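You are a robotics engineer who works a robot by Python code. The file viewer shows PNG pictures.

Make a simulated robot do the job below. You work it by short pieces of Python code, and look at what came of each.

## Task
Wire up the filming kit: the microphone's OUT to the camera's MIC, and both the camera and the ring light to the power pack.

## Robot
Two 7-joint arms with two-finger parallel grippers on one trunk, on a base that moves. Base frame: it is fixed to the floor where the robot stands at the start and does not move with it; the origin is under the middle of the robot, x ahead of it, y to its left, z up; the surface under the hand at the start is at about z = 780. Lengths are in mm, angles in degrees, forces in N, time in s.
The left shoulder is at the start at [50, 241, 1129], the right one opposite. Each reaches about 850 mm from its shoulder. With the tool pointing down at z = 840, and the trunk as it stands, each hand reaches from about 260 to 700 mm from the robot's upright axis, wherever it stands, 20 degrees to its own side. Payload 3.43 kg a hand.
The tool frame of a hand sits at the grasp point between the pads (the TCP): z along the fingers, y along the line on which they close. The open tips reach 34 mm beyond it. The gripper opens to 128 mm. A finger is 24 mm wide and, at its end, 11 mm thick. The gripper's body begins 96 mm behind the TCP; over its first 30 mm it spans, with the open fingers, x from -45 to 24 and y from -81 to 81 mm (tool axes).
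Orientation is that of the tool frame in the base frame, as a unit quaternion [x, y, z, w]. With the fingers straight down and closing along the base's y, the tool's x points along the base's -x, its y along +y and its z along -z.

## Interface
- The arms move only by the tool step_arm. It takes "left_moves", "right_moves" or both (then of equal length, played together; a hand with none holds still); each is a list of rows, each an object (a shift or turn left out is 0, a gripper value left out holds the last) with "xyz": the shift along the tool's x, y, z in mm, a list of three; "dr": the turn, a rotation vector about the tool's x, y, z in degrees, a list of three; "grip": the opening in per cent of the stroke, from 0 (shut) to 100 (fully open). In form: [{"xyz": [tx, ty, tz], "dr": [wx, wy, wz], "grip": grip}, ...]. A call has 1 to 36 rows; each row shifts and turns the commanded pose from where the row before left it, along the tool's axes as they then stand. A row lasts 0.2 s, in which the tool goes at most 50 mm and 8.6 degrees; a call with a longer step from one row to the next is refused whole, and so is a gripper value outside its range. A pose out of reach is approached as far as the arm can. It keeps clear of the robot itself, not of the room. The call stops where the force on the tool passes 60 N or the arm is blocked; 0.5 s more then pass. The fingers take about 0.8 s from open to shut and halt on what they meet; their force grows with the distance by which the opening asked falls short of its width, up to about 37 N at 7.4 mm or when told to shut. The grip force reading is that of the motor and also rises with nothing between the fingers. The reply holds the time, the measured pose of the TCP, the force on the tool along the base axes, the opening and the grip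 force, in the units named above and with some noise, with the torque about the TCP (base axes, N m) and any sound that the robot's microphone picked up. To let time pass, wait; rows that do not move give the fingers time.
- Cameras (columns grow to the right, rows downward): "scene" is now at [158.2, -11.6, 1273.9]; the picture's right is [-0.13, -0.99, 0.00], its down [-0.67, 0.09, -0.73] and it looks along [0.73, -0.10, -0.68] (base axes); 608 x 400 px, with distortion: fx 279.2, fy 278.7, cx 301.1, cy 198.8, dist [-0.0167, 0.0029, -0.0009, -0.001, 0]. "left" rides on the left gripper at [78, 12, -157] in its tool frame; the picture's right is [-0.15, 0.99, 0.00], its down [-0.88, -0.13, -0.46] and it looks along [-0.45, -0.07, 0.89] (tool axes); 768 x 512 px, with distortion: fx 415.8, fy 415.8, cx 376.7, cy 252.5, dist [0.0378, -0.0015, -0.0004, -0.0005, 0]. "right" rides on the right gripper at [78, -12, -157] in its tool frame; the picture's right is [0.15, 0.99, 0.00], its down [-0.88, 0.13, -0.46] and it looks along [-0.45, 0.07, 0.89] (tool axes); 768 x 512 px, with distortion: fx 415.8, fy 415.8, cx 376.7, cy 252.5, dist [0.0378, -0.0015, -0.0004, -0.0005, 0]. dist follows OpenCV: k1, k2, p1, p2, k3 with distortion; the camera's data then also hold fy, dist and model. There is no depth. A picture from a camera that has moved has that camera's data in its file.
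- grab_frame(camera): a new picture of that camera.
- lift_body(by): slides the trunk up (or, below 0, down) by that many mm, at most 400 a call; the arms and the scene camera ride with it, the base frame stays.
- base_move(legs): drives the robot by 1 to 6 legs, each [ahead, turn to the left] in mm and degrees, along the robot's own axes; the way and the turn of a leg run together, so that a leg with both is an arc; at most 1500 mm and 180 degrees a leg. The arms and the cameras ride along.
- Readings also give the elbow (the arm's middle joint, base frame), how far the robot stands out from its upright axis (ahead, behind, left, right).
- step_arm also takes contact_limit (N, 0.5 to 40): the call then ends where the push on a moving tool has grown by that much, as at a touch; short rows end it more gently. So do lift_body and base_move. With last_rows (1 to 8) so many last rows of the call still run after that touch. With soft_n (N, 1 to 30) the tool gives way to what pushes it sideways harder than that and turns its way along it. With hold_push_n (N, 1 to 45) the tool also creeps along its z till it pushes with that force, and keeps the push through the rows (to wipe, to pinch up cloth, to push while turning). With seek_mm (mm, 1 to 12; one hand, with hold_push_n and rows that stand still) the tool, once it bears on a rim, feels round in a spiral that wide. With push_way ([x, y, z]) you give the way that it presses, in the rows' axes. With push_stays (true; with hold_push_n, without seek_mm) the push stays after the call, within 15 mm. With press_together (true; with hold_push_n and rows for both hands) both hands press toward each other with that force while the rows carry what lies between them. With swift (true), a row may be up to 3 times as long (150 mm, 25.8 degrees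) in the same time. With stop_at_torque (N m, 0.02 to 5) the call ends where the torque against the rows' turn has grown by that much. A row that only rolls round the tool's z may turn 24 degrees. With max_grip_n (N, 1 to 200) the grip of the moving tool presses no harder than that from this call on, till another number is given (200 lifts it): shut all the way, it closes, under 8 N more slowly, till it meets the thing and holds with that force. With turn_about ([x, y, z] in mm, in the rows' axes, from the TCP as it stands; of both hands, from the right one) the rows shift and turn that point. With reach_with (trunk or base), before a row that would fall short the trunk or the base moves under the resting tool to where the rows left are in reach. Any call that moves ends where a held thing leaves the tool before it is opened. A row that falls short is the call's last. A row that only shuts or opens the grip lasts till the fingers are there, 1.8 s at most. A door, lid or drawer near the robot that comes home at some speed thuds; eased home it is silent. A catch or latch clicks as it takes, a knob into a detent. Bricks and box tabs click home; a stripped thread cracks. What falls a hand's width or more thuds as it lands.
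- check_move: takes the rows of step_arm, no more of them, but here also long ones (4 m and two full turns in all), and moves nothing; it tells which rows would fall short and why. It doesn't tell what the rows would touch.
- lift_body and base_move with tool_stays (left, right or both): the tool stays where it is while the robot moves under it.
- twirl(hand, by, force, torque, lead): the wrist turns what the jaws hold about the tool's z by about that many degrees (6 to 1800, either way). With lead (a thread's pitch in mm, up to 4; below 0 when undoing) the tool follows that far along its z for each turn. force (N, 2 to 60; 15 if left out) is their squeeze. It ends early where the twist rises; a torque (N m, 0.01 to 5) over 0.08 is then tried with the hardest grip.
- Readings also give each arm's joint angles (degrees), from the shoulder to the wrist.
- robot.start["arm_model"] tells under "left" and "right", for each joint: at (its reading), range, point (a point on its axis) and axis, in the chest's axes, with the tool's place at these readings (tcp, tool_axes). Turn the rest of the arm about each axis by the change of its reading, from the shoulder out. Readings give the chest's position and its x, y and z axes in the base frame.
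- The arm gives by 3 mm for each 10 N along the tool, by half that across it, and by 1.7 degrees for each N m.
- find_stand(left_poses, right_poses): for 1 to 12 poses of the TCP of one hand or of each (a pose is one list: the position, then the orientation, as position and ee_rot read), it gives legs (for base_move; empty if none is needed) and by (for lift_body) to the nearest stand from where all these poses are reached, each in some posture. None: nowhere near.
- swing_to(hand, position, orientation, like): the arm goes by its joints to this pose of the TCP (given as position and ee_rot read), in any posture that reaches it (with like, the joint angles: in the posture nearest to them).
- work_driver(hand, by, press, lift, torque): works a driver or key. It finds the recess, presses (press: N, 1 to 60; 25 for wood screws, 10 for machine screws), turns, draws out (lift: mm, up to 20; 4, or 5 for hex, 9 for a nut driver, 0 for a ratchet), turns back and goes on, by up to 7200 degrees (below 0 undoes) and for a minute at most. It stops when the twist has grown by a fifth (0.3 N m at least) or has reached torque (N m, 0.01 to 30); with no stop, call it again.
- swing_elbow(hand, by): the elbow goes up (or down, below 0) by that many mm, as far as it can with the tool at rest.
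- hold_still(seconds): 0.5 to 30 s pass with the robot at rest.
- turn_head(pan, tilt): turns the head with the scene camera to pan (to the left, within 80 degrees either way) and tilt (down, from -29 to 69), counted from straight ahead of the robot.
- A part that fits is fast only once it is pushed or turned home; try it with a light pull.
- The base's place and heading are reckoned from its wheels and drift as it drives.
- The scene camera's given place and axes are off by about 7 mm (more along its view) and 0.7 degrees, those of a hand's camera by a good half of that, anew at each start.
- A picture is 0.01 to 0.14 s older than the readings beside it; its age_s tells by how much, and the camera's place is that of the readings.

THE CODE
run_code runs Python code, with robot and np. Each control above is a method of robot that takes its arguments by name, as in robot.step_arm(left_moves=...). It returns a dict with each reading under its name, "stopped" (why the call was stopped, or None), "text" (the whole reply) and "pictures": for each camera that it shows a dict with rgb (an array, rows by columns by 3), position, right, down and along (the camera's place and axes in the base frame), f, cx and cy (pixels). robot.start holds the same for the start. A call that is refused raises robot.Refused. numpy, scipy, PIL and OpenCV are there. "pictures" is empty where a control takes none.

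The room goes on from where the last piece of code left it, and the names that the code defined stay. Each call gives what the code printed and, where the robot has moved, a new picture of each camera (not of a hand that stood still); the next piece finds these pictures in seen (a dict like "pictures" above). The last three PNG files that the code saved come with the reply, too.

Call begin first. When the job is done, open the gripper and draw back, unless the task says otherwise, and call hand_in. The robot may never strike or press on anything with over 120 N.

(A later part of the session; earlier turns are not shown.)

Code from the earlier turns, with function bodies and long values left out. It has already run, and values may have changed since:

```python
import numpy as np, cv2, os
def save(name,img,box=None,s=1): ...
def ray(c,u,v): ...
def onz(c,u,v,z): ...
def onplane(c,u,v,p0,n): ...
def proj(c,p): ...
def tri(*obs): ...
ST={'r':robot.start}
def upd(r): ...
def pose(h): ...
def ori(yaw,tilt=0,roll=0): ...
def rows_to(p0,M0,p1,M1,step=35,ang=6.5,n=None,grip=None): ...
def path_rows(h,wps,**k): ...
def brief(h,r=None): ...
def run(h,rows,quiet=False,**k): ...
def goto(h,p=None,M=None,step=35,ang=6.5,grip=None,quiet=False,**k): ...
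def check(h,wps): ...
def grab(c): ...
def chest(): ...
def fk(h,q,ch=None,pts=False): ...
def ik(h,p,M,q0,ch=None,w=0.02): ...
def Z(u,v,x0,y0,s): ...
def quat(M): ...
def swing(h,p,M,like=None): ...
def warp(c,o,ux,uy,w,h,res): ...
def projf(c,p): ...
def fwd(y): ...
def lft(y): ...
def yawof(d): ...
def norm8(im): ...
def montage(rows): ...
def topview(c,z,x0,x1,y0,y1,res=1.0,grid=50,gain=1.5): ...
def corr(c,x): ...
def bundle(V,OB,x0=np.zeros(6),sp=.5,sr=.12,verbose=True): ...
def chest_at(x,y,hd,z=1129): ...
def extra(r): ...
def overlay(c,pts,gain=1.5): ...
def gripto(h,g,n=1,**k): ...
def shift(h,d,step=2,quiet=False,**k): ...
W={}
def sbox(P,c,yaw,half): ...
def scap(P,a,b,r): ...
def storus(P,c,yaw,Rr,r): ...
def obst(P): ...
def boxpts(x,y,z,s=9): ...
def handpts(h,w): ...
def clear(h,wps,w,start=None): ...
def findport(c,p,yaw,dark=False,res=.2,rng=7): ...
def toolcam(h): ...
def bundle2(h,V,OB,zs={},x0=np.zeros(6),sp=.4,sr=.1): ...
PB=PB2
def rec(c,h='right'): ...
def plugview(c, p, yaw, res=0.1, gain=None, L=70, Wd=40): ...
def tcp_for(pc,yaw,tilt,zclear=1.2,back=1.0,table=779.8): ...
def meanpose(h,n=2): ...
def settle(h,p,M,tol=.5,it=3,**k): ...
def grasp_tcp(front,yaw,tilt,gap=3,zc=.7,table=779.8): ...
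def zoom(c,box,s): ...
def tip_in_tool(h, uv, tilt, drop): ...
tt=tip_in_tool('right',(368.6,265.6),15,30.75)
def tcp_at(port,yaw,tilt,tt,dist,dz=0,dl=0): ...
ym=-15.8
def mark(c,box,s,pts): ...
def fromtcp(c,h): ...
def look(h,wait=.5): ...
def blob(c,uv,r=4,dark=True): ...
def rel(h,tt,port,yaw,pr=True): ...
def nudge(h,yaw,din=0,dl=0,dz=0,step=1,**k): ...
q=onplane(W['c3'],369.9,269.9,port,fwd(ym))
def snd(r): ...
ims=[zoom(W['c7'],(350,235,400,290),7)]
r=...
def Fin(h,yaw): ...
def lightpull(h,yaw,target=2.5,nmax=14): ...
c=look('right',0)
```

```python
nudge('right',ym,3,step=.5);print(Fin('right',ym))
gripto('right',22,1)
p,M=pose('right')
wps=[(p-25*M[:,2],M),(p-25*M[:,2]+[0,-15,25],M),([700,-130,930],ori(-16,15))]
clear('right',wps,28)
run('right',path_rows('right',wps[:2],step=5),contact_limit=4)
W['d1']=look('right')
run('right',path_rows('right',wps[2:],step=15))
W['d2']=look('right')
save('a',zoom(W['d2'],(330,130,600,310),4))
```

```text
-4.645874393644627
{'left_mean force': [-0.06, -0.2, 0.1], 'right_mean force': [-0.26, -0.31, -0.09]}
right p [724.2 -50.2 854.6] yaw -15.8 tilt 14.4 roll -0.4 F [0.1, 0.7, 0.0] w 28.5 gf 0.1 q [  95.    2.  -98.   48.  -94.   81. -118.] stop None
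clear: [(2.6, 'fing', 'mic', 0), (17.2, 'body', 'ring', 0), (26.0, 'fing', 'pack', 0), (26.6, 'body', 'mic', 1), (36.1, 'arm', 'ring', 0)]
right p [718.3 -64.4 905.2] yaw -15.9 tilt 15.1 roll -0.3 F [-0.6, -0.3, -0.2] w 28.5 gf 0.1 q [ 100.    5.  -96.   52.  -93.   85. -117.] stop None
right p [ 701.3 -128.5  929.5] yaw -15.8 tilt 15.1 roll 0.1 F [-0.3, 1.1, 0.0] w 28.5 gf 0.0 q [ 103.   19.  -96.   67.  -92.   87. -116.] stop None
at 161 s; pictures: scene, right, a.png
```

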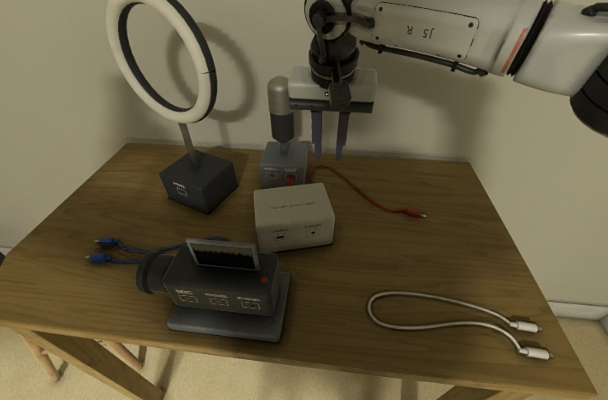

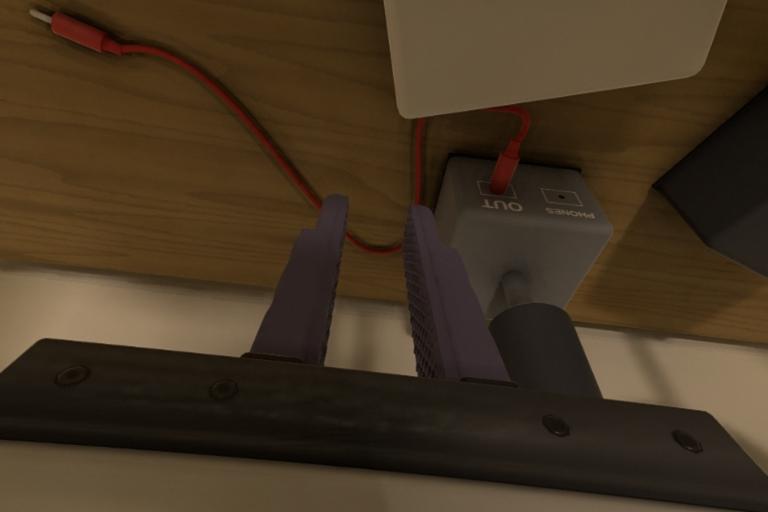

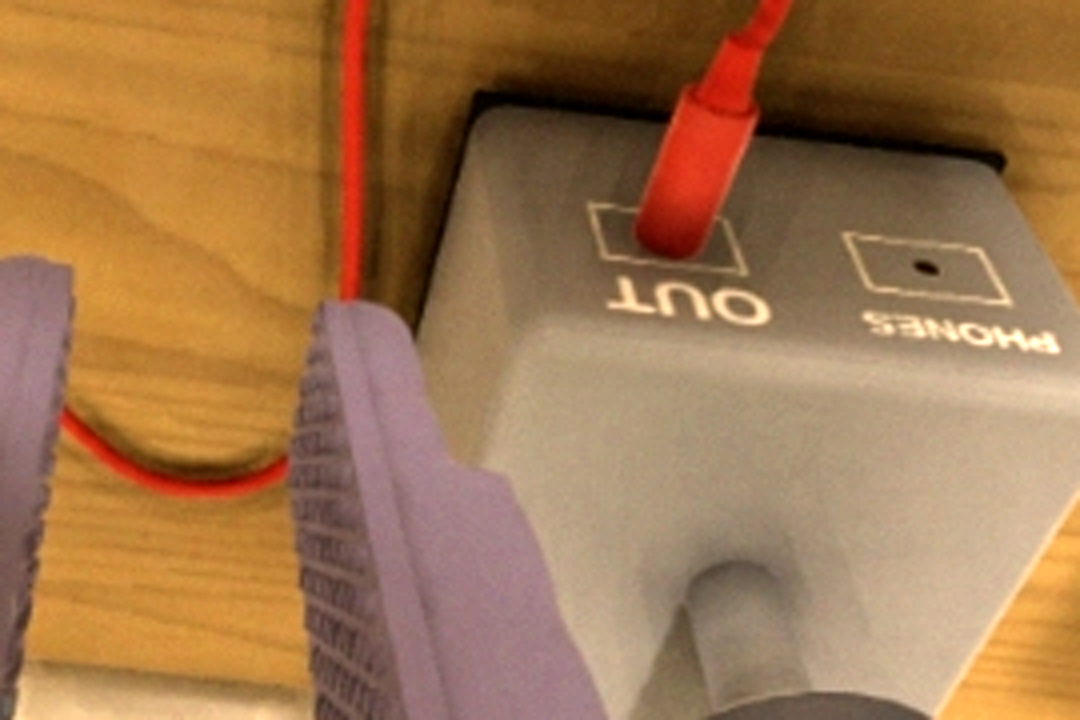

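```python
a=onz(W['d2'],30,11,785.8);b=onz(W['d2'],120,49,785.8);print(a,b,yawof(a-b))
yw=yawof(a-b);front=a-13.5*fwd(yw);Mp=ori(yw,15);pt=grasp_tcp(front,yw,15)
wps=[([660,-240,925],ori(-60,15)),(pt+[0,0,50],Mp),(pt+[0,0,22],Mp)]
clear('right',wps,28);check('right',wps)
run('right',path_rows('right',wps,step=20))
W['e1']=look('right')
save('a',plugview(W['e1'],front,yw))
```

```text
[ 618.5 -326.6  785.8] [ 643.2 -285.7  785.8] -121.12733030296287
clear: [(22.5, 'fing', 'table', 2)]
every row is in reach
right p [ 636.  -295.6  836.9] yaw -121.2 tilt 14.7 roll 0.1 F [0.1, 0.2, 0.5] w 28.5 gf 0.0 q [  97.   32. -104.   66.  -87.   97.  -26.] stop None
at 166 s; pictures: scene, right, a.png
```

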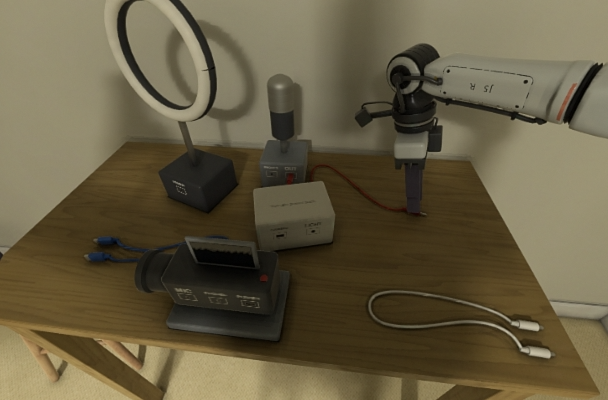

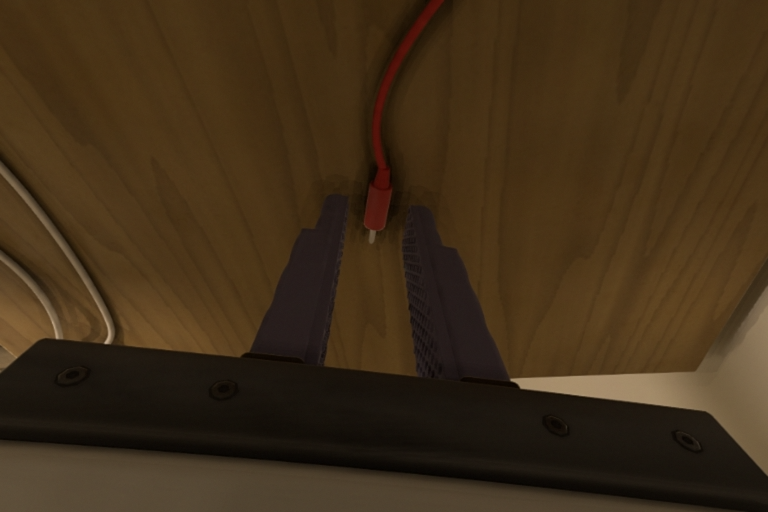

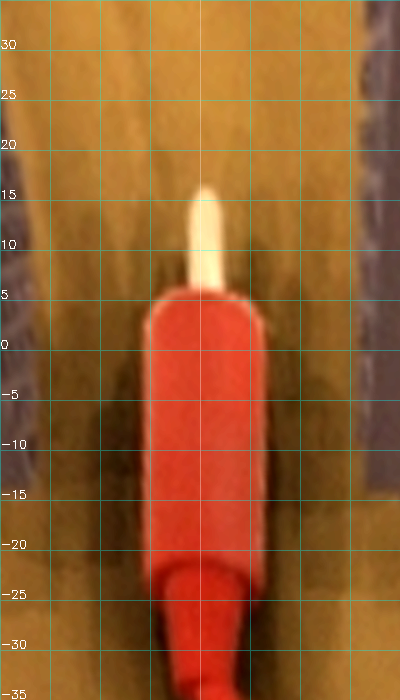

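```python
goto('left',[450,490,1040],ori(10,0))
def pick(h,front,yw,tilt=15,gap=3,lift=40):
    Mp=ori(yw,tilt);pt=grasp_tcp(front,yw,tilt,gap)
    goto(h,pt+[0,0,5],Mp,step=3,contact_limit=3,quiet=True)
    r=shift(h,[0,0,-9],.7,contact_limit=2.5,quiet=True)
    p,M=meanpose(h,1);print('touch',p,p-pt,bool(r['stopped']))
    a=look(h,0)
    shift(h,[0,0,.6],1,quiet=True)
    gripto(h,0,3)
    b=look(h)
    shift(h,[0,0,lift],6)
    c=look(h)
    save('a',montage([[zoom(k,(335,170,425,290),5) for k in(a,b,c)]]))
    return a,b,c
def extra(r):
    ks=[k for k in r if k not in robot.start and 'allow a turn' not in k and 'mean force' not in k and 'stopped in row' not in k]
    if ks: print({k:r[k] for k in ks})
front=front+2.5*fwd(yw)-.4*lft(yw)
GA=pick('right',front,yw)
```

```text
left p [ 450.1  490.1 1039.5] yaw 10.1 tilt 0.1 roll -0.1 F [-0.4, -0.3, -0.2] w 127.9 gf 0.1 q [ 153.   76. -126.   92.  -75.  115. -156.] stop None
touch [ 635.6 -298.6  816.8] [-0.4 -1.7  0.4] True
right p [ 635.6 -298.6  816.7] yaw -121.3 tilt 15.0 roll -0.5 F [0.6, 0.2, -0.8] w 10.5 gf 36.8 q [  95.   32. -104.   65.  -88.   95.  -26.] stop None
right p [ 634.8 -296.   855.7] yaw -121.3 tilt 15.0 roll -0.5 F [0.2, 0.1, 0.7] w 10.5 gf 37.3 q [  98.   32. -103.   66.  -86.   99.  -27.] stop None
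at 176 s; pictures: scene, right, left, a.png
```

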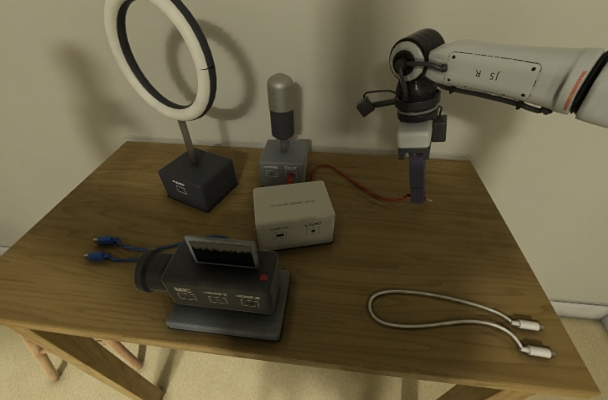

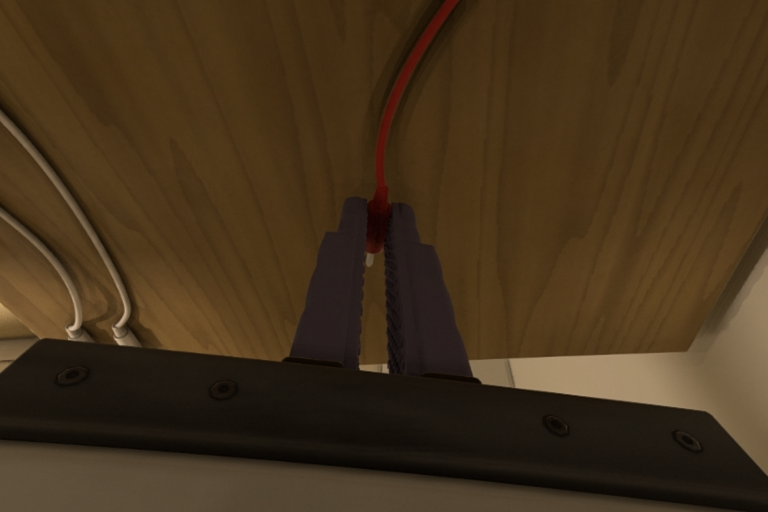

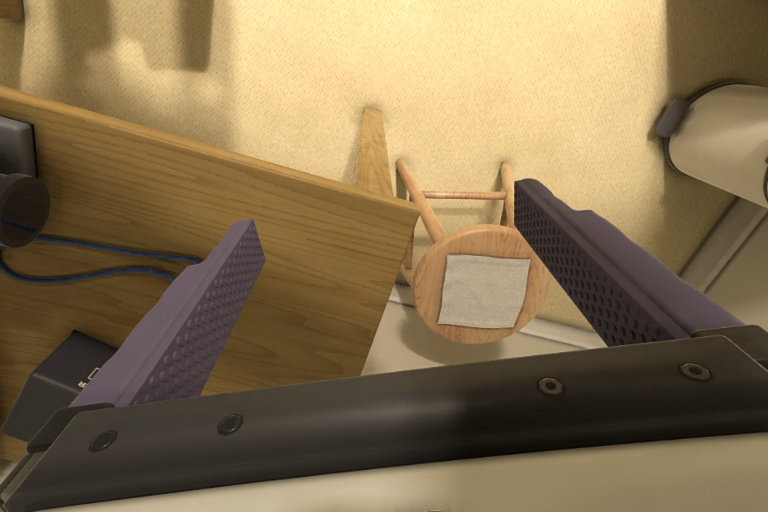

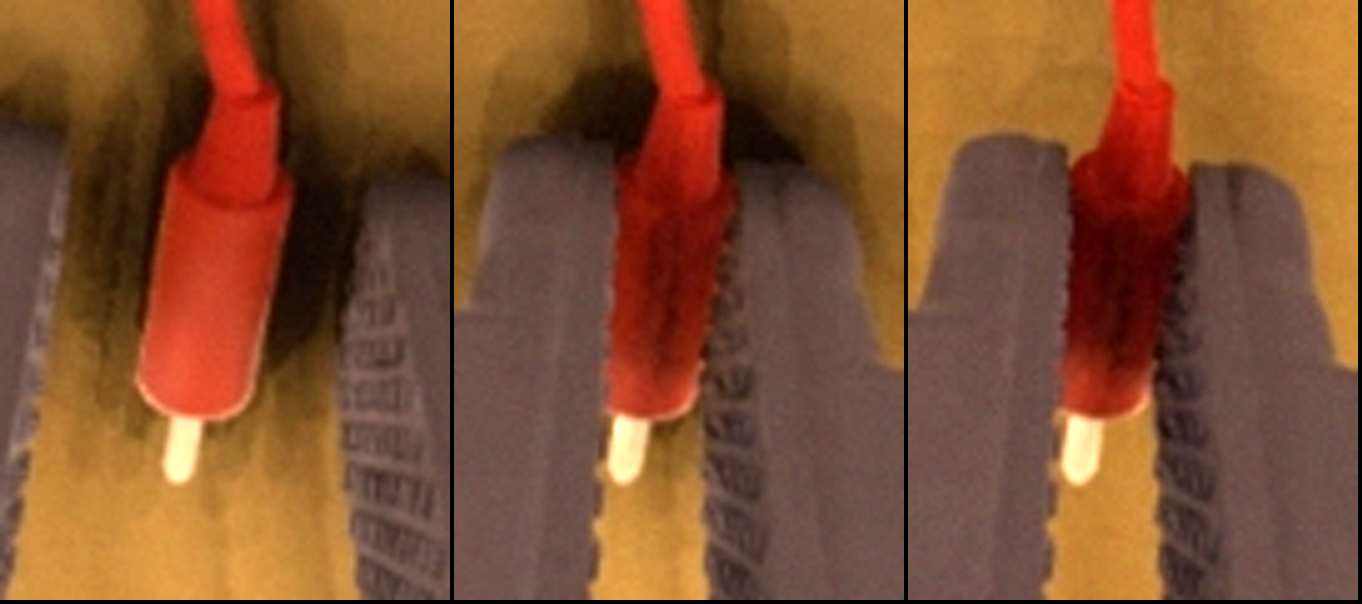

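```python
tt=tip_in_tool('right',(368.8,266.1),15,30.5);print(tt)
yc=-15.4;port=PB['cMIC'].copy();port[2]=845.8
pp,Mi=tcp_at(port,yc,15,tt,8);print(pp)
wps=[([630,-230,960],ori(-90,15)),([600,-110,1010],ori(-50,15)),([575,30,1020],ori(-30,15)),([540,150,1010],ori(-15,15)),([450,170,980],ori(-15,15)),(pp+[-5,20,60],Mi),(pp,Mi)]
clear('right',wps,11);check('right',wps)
for z in (1073,1129):
    q=np.array(ST['r']['right_joint angles'])
    for p,M in wps:
        q,e=ik('right',np.array(p,float),M,q,chest_at(84,0,0,z));print(z,np.round(q),round(e,1))
```

```text
[-27.8   0.3  39. ]
[423.3 131.4 876.3]
clear: [(23.6, 'fing', 'cam', 6)]
right hand would fall short: row 6, 7, 8 (row 6: the arm would meet the robot's body; short by 26.0 mm and 3.0 degrees; another posture of the arm reaches the last pose; with reach_with the robot looks for a place from which the rows are in reach)
1073 [108.  27. -98.  73. -86. 105. -47.] 0.0
1073 [112.  18. -92.  81. -84. 104. -69.] 0.0
1073 [113.  -1. -88.  70. -83. 102. -80.] 0.0
1073 [113. -20. -87.  55. -84.  99. -90.] 0.0
1073 [118. -20. -90.  73. -77.  93. -73.] 1.2
1073 [115. -17. -93.  85. -78.  89. -63.] 0.0
1073 [110. -15. -99.  92. -84.  83. -59.] 0.0
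1129 [ 103.   29. -101.   76.  -88.  100.  -44.] 0.0
1129 [108.  20. -95.  86. -87.  99. -66.] 0.0
1129 [108.   1. -92.  76. -87.  97. -76.] 0.0
1129 [108. -18. -90.  61. -87.  94. -86.] 0.0
1129 [107. -20. -90.  77. -87.  93. -69.] 1.5
1129 [104. -18. -94.  88. -89.  90. -59.] 0.0
1129 [  99.  -15. -101.   92.  -95.   85.  -57.] 0.0
at 176 s; pictures: scene
```

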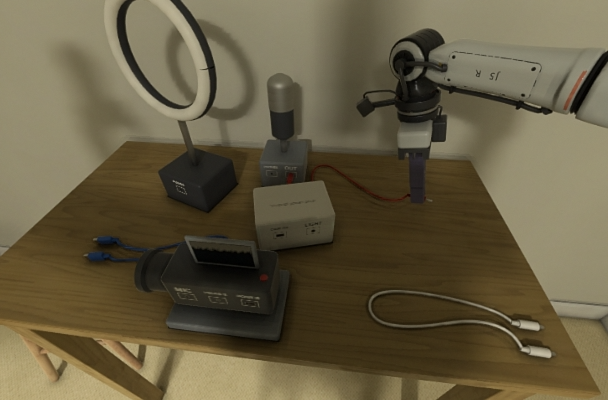

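```python
r=upd(robot.lift_body(by=70,tool_stays='right'));brief('right');print(r['chest position'])
check('right',wps)
print(robot.find_stand(right_poses=[list(map(float,p))+quat(M) for p,M in wps])['text'][:400])
```

```text
right p [ 634.4 -295.9  856. ] yaw -121.3 tilt 15.0 roll -0.5 F [0.4, 0.6, -0.6] w 10.5 gf 37.3 q [  92.   32. -104.   65.  -89.   92.  -26.] stop None
[84.0, 1.2, 1135.0]
right hand would fall short: row 6, 7, 8 (row 6: the arm would meet the robot's body; short by 9.0 mm and 1.0 degrees; another posture of the arm reaches the last pose; with reach_with the robot looks for a place from which the rows are in reach)
legs: [[0.0, 15.0]]
by: 0.0
at 178 s; pictures: scene, left
```

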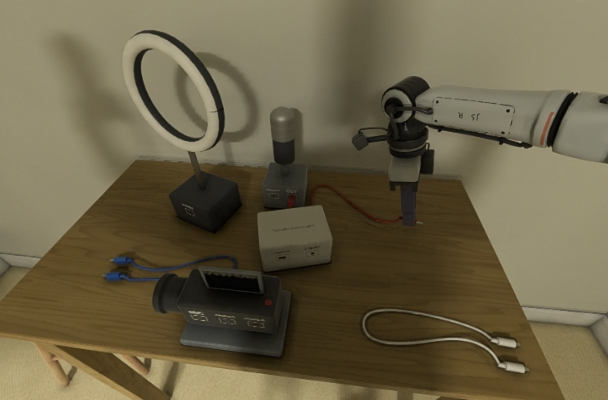

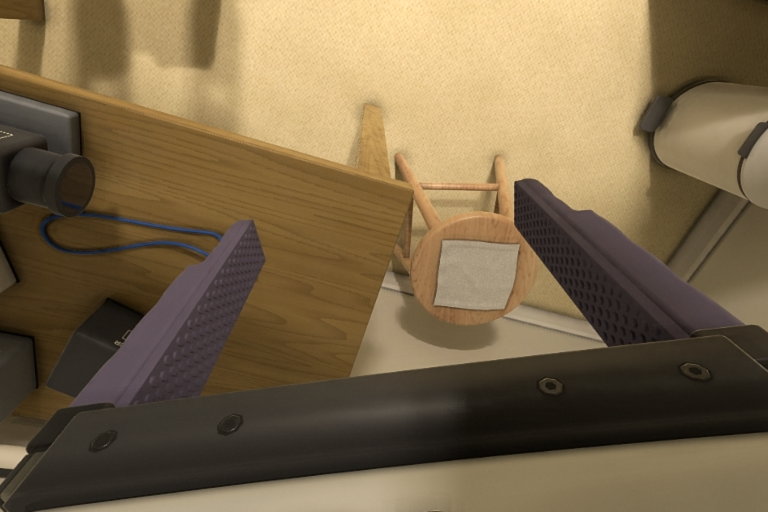

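```python
r=upd(robot.base_move(legs=[[0,15]],tool_stays='right'));extra(r);brief('right');print(r['robot x, y, heading'],r['stopped'],r['left_position'])
r=check('right',wps)
if 'every row' in r['text']:
    upd(robot.turn_head(pan=-15,tilt=45))
    run('right',path_rows('right',wps[:3],step=12,ang=4),contact_limit=3)
    W['f1']=look('right')
```

```text
right p [ 634. -298.  856.] yaw -121.1 tilt 14.9 roll -0.2 F [0.2, -0.5, -0.2] w 10.5 gf 37.3 q [  94.   59. -106.   85.  -91.   92.  -18.] stop None
[82.4, 1.1, 14.9] None [312.1, 569.0, 1110.2]
every row is in reach
right p [ 575.4   32.8 1020.4] yaw -30.1 tilt 14.9 roll -0.2 F [-0.4, 0.6, 0.1] w 10.5 gf 37.1 q [108.  21. -92.  93. -86. 100. -64.] stop None
at 200 s; pictures: scene, right, left
```

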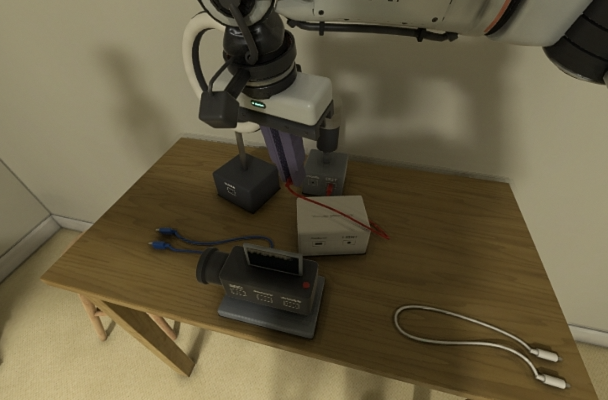

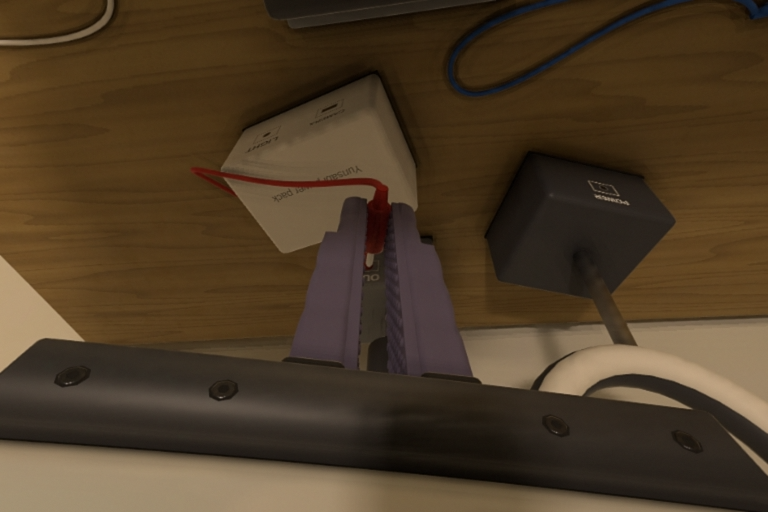

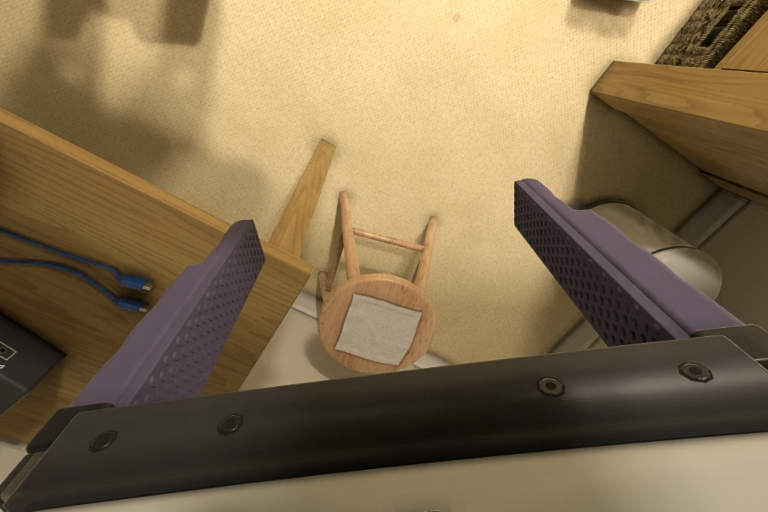

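```python
wp2=[([560,110,1050],ori(-20,15)),([545,165,1040],ori(-15,15))]
clear('right',wp2,11);check('right',wp2)
run('right',path_rows('right',wp2,step=8,ang=4),contact_limit=2.5)
W['f2']=look('right');Sx=look('scene',0)
save('a',Sx,(170,110,430,330),4)
```

```text
clear: []
every row is in reach
right p [ 568.8   61.  1029.7] yaw -25.8 tilt 15.1 roll 0.0 F [1.0, -0.7, -0.9] w 10.4 gf 37.1 q [108.  16. -91.  90. -86. 100. -67.] stop stopped in row 6 (right hand): the force on the tool changed by as much as was asked; the commanded pose now lies on the row's line, as far along as the tool got
at 202 s; pictures: scene, right, a.png
```

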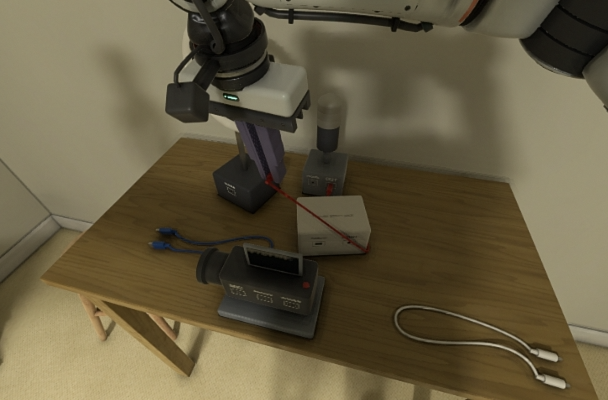

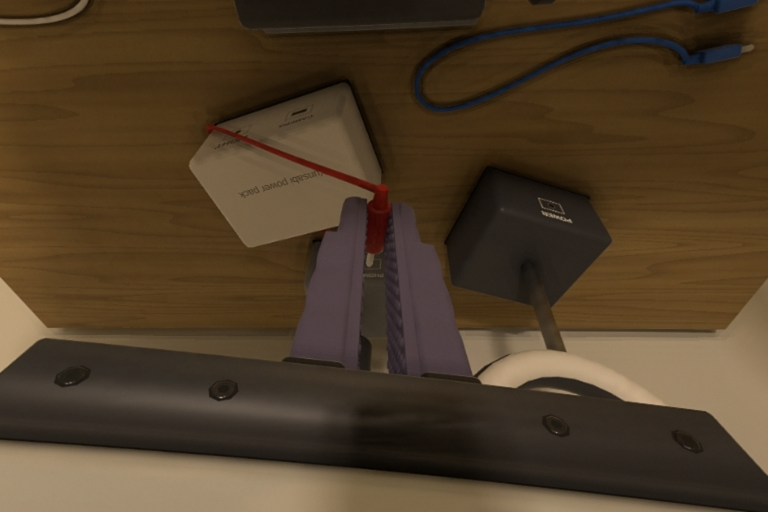

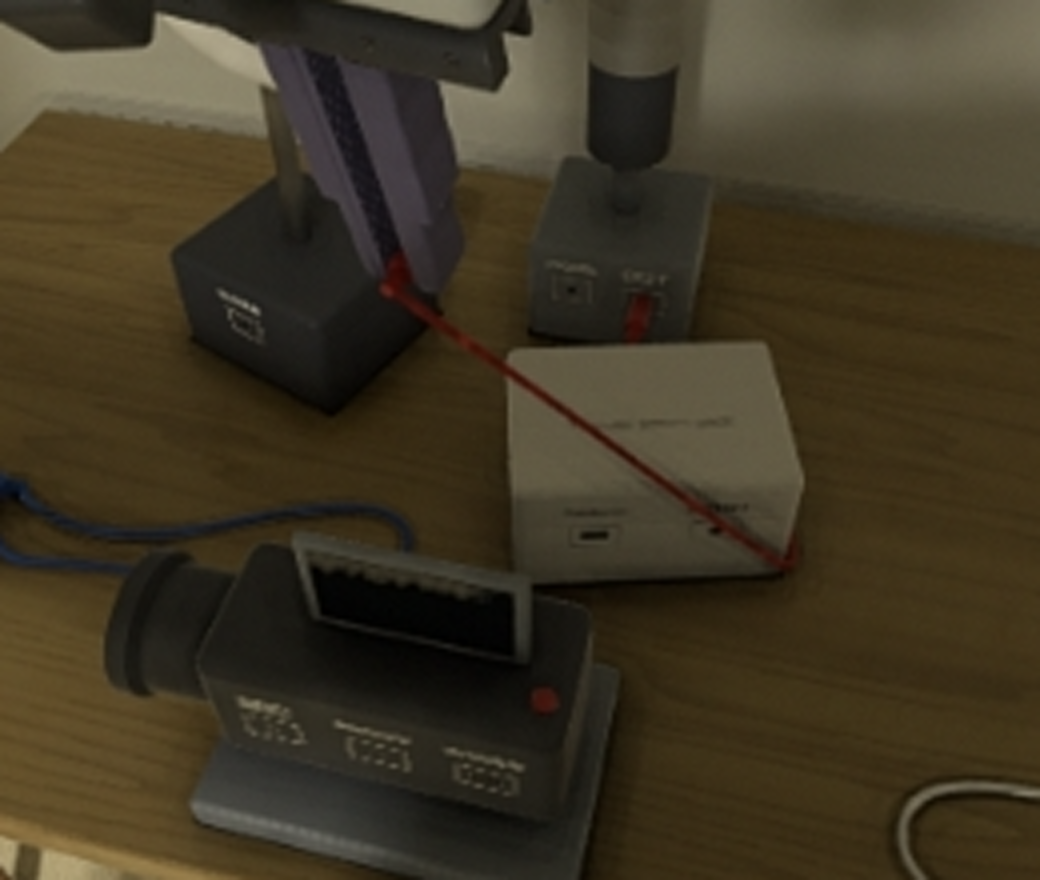

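```python
wp2=[([590,-60,1020],ori(-40,15)),([640,-150,1040],ori(-50,15)),([680,-130,1150],ori(-50,20)),([685,-90,1220],ori(-45,25))]
clear('right',wp2,11);r=check('right',wp2)
if 'every row' in r['text']:
    run('right',path_rows('right',wp2,step=8,ang=4),contact_limit=2.5)
W['f3']=look('right');Sx=look('scene',0)
save('a',Sx,(220,60,480,280),4)
```

```text
clear: []
every row is in reach
right p [ 684.5  -88.9 1219.6] yaw -45.1 tilt 24.6 roll -0.3 F [-0.2, 0.1, -0.8] w 10.4 gf 37.1 q [ 135.   17. -115.   58.  -75.  107.  -90.] stop None
at 221 s; pictures: scene, right, a.png
```

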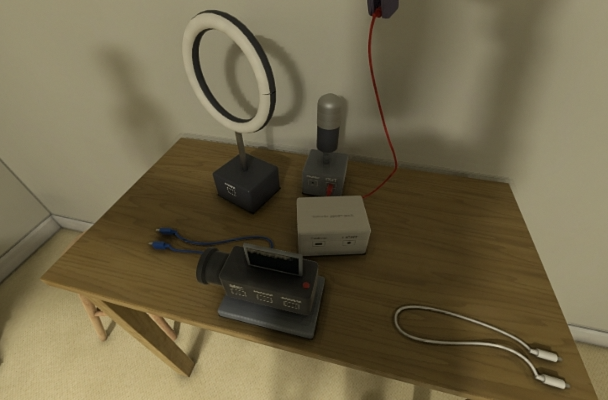

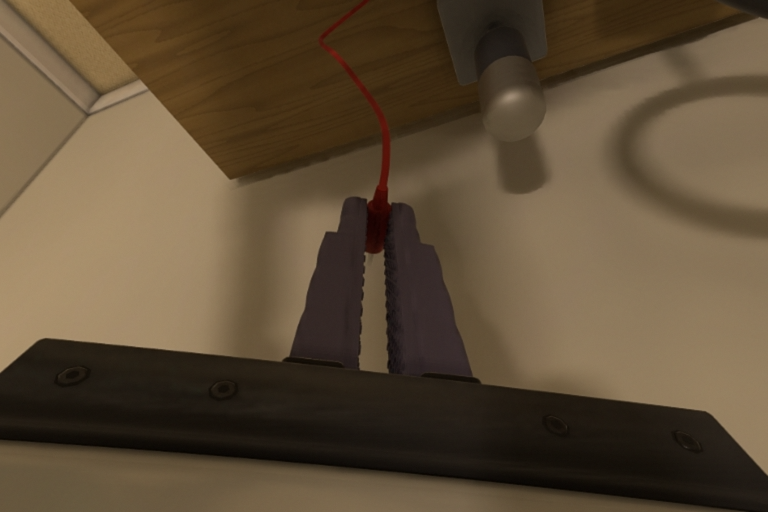

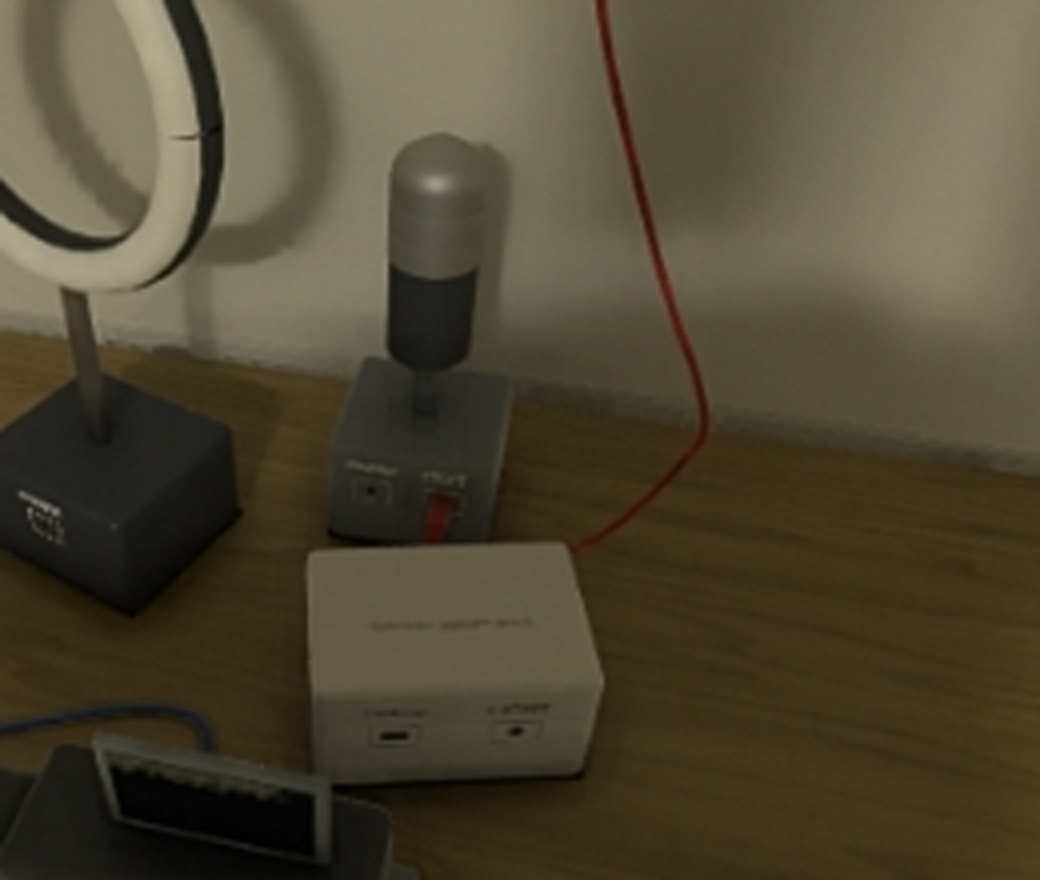

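```python
wp2=[([670,-20,1270],ori(-40,30)),([610,60,1250],ori(-30,25))]
clear('right',wp2,11);r=check('right',wp2)
if 'every row' in r['text']:
    run('right',path_rows('right',wp2,step=8,ang=4),contact_limit=2.5)
W['f4']=look('right');Sx=look('scene',0)
save('a',Sx,(220,60,480,280),4)
```

```text
clear: []
every row is in reach
right p [ 610.2   57.9 1249.6] yaw -30.5 tilt 25.0 roll -0.1 F [0.3, 0.7, -0.1] w 10.4 gf 36.6 q [ 136.   -0. -106.   50.  -71.  109.  -92.] stop None
at 230 s; pictures: scene, right, a.png
```

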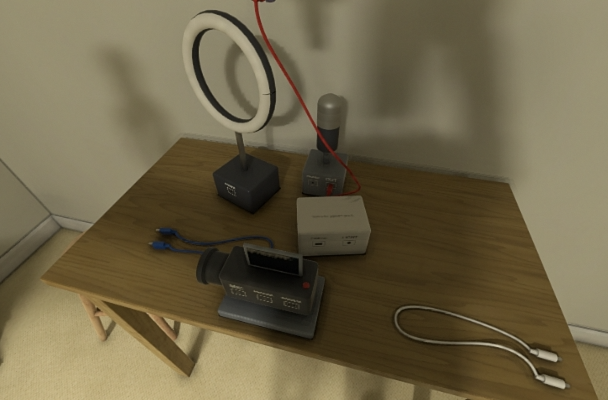

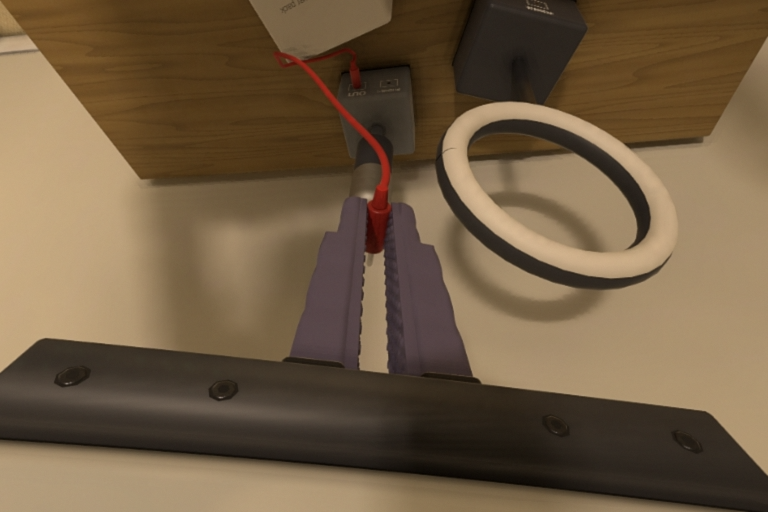

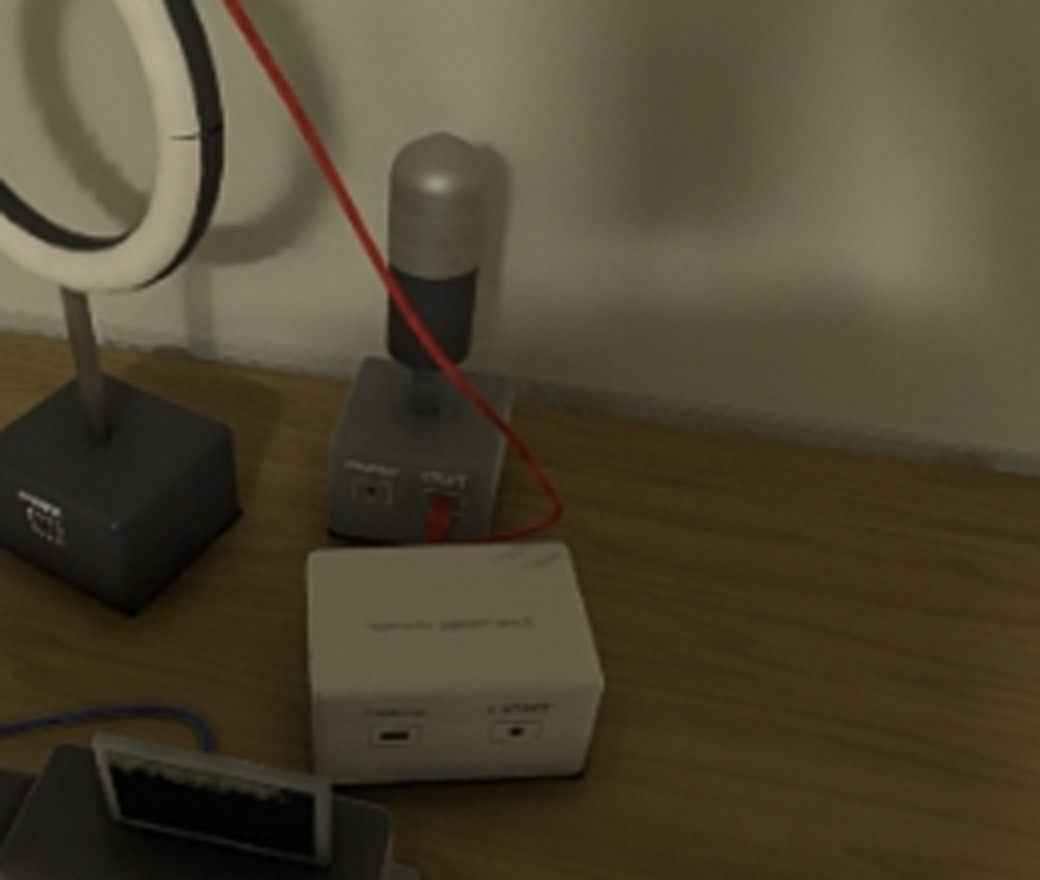

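```python
wp2=[([560,140,1205],ori(-25,22)),([495,190,1120],ori(-18,18)),([450,195,1030],ori(-15,15))]
clear('right',wp2,11);r=check('right',wp2)
if 'every row' in r['text']:
    run('right',path_rows('right',wp2,step=8,ang=4),contact_limit=2.5)
W['f5']=look('right');Sx=look('scene',0)
save('a',Sx,(170,110,430,330),4)
```

```text
clear: []
every row is in reach
right p [ 448.7  196.  1029.8] yaw -14.6 tilt 15.1 roll -0.0 F [-0.2, -0.2, -0.1] w 10.4 gf 36.8 q [ 125.  -10. -103.   81.  -66.   85.  -65.] stop None
at 244 s; pictures: scene, right, a.png
```

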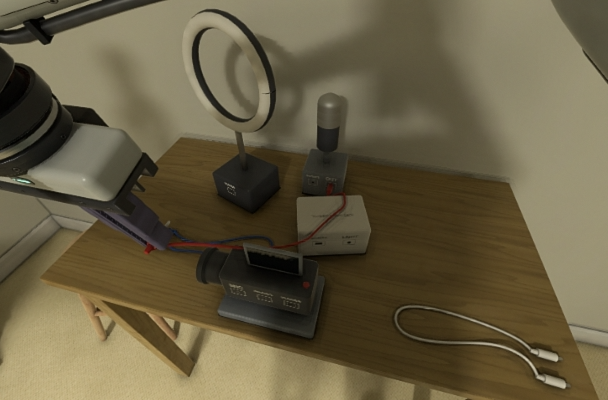

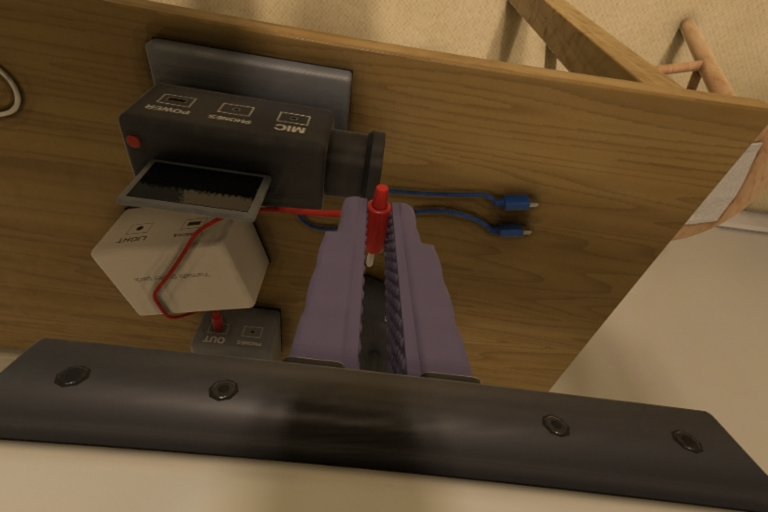

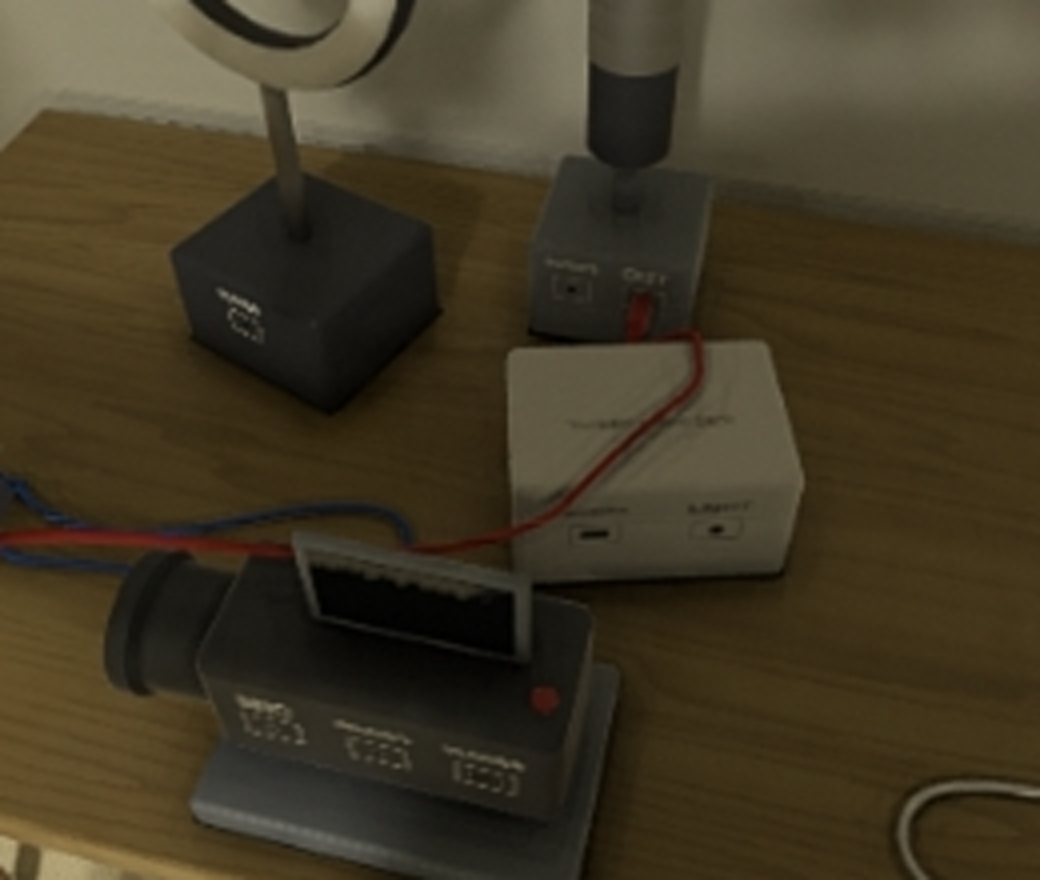

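```python
wp2=[([420,190,950],Mi),([412,175,900],Mi)]
clear('right',wp2,11);r=check('right',wp2)
run('right',path_rows('right',wp2[:1],step=8,ang=4),contact_limit=2.5)
W['f6']=look('right')
run('right',path_rows('right',wp2[1:],step=6,ang=4),contact_limit=2.5)
W['f7']=look('right');Sx=look('scene',0)
def locate(views,p,yaw,dark=False,thr=.5):
    obs=[]
    for v in views:
        uv,q,s=findport(W[v],p,yaw,dark)
        d=q-p;print(' ',v,'off (left,up)',round(d@lft(yaw),1),round(d[2],1),'score',round(s,2))
        if s>thr: obs.append((W[v],*uv))
    if len(obs)>1:
        t,e=tri(*obs);print('  ->',t,t-p,e);return t
for k in('cMIC','cPH','cPW'): print(k);locate(['f5','f6','f7'],PB[k],yc)
save('a',Sx,(140,150,400,370),4)
```

```text
clear: []
every row is in reach
right p [419.8 191.  950.7] yaw -15.5 tilt 15.0 roll 0.4 F [0.1, 1.3, 0.0] w 10.4 gf 37.1 q [ 121.  -12. -108.   90.  -71.   76.  -54.] stop None
right p [412.8 174.4 900.6] yaw -15.6 tilt 15.2 roll -0.1 F [1.1, 0.8, -0.1] w 10.4 gf 37.4 q [ 117.  -13. -113.   95.  -76.   71.  -49.] stop None
cMIC
  f5 off (left,up) -0.2 -6.0 score 0.75
  f6 off (left,up) 1.0 -3.6 score 0.8
  f7 off (left,up) 0.0 -2.0 score 0.66
  -> [463.6 121.8 846.4] [-3.1  2.1  1.4] [0.1, 0.7, 0.7]
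cPH
  f5 off (left,up) 0.6 -3.6 score 0.73
  f6 off (left,up) 1.6 -2.6 score 0.84
  f7 off (left,up) 0.8 -1.4 score 0.84
  -> [452.4  78.6 846.4] [-1.4  2.5  0.4] [0.2, 0.6, 0.5]
cPW
  f5 off (left,up) 0.4 -3.2 score 0.73
  f6 off (left,up) 1.4 -2.8 score 0.79
  f7 off (left,up) 0.6 -1.6 score 0.81
  -> [441.5  35.1 845.9] [-0.9  2.2 -0.4] [0.2, 0.7, 0.5]
at 252 s; pictures: scene, right, a.png
```

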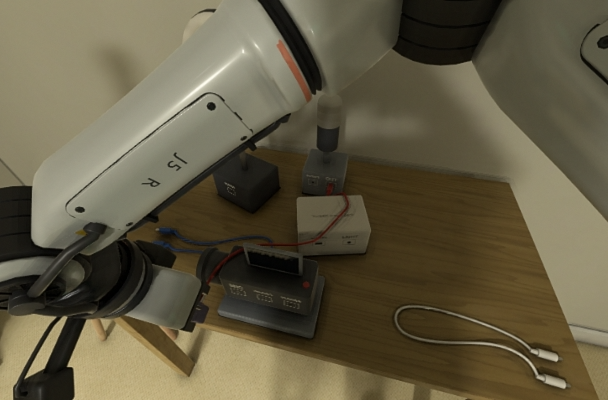

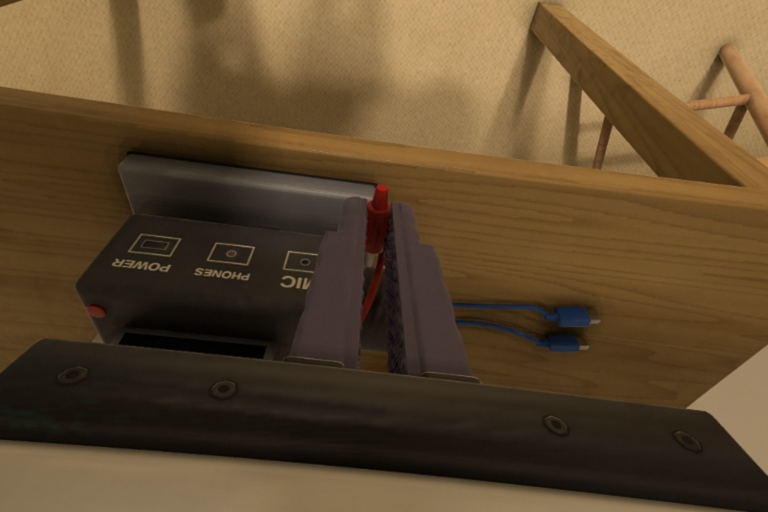

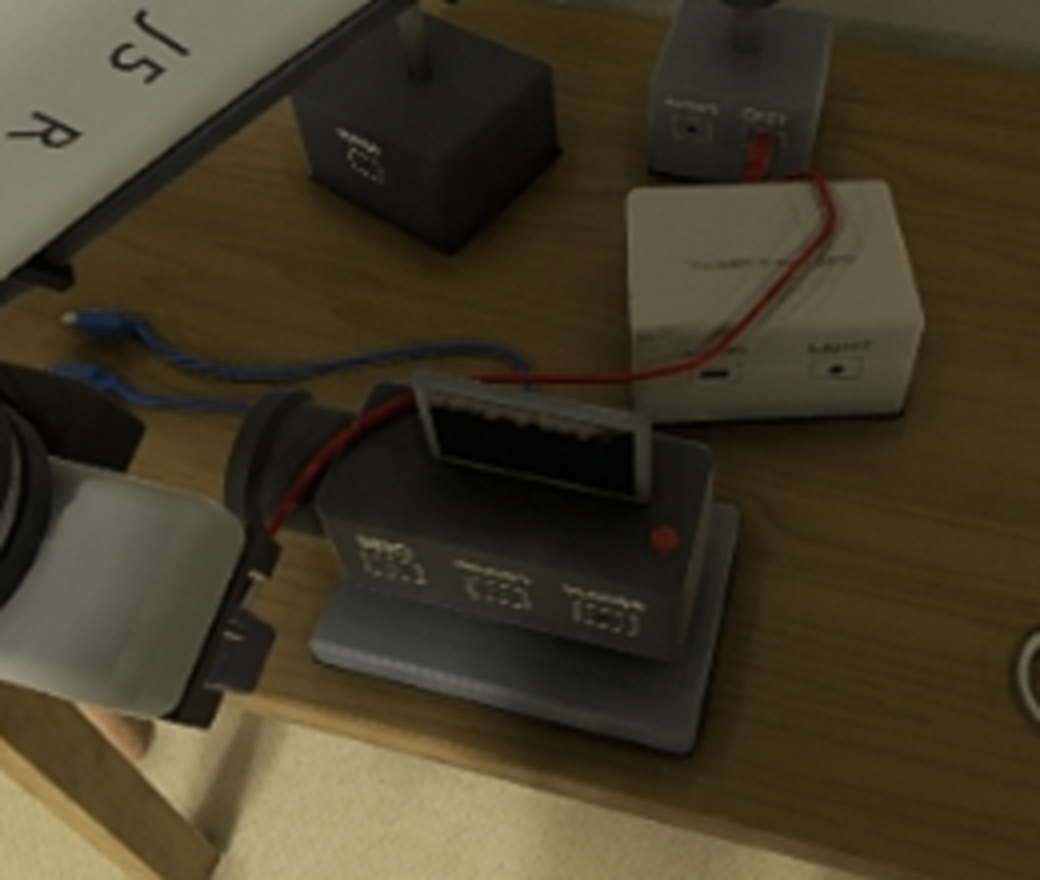

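```python
port=np.array([464.6,122,846.2])
pp,Mi=tcp_at(port,yc,15,tt,7)
run('right',path_rows('right',[(pp-8*fwd(yc)+[0,0,12],Mi),(pp,Mi)],step=4),contact_limit=3)
W['h1']=c=look('right');p,M=c['tcp'];rel('right',tt,port,yc)
save('a',mark(c,(270,210,430,320),7,[(port,(0,255,0)),(p+M@tt,(255,0,0)),(p+M@tt+7*fwd(yc),(0,100,255))]))
```

```text
right p [422.7 133.6 876.1] yaw -15.4 tilt 14.7 roll -0.1 F [-0.5, 0.1, -1.0] w 10.4 gf 37.3 q [ 117.   -8. -118.  104.  -80.   66.  -46.] stop None
tip rel port (in,left,up) [-6.7  0.3 -0.7] F [ 0.3 -0.  -0.2] T [0.01, -0.01, 0.02]
at 256 s; pictures: scene, right, a.png
```

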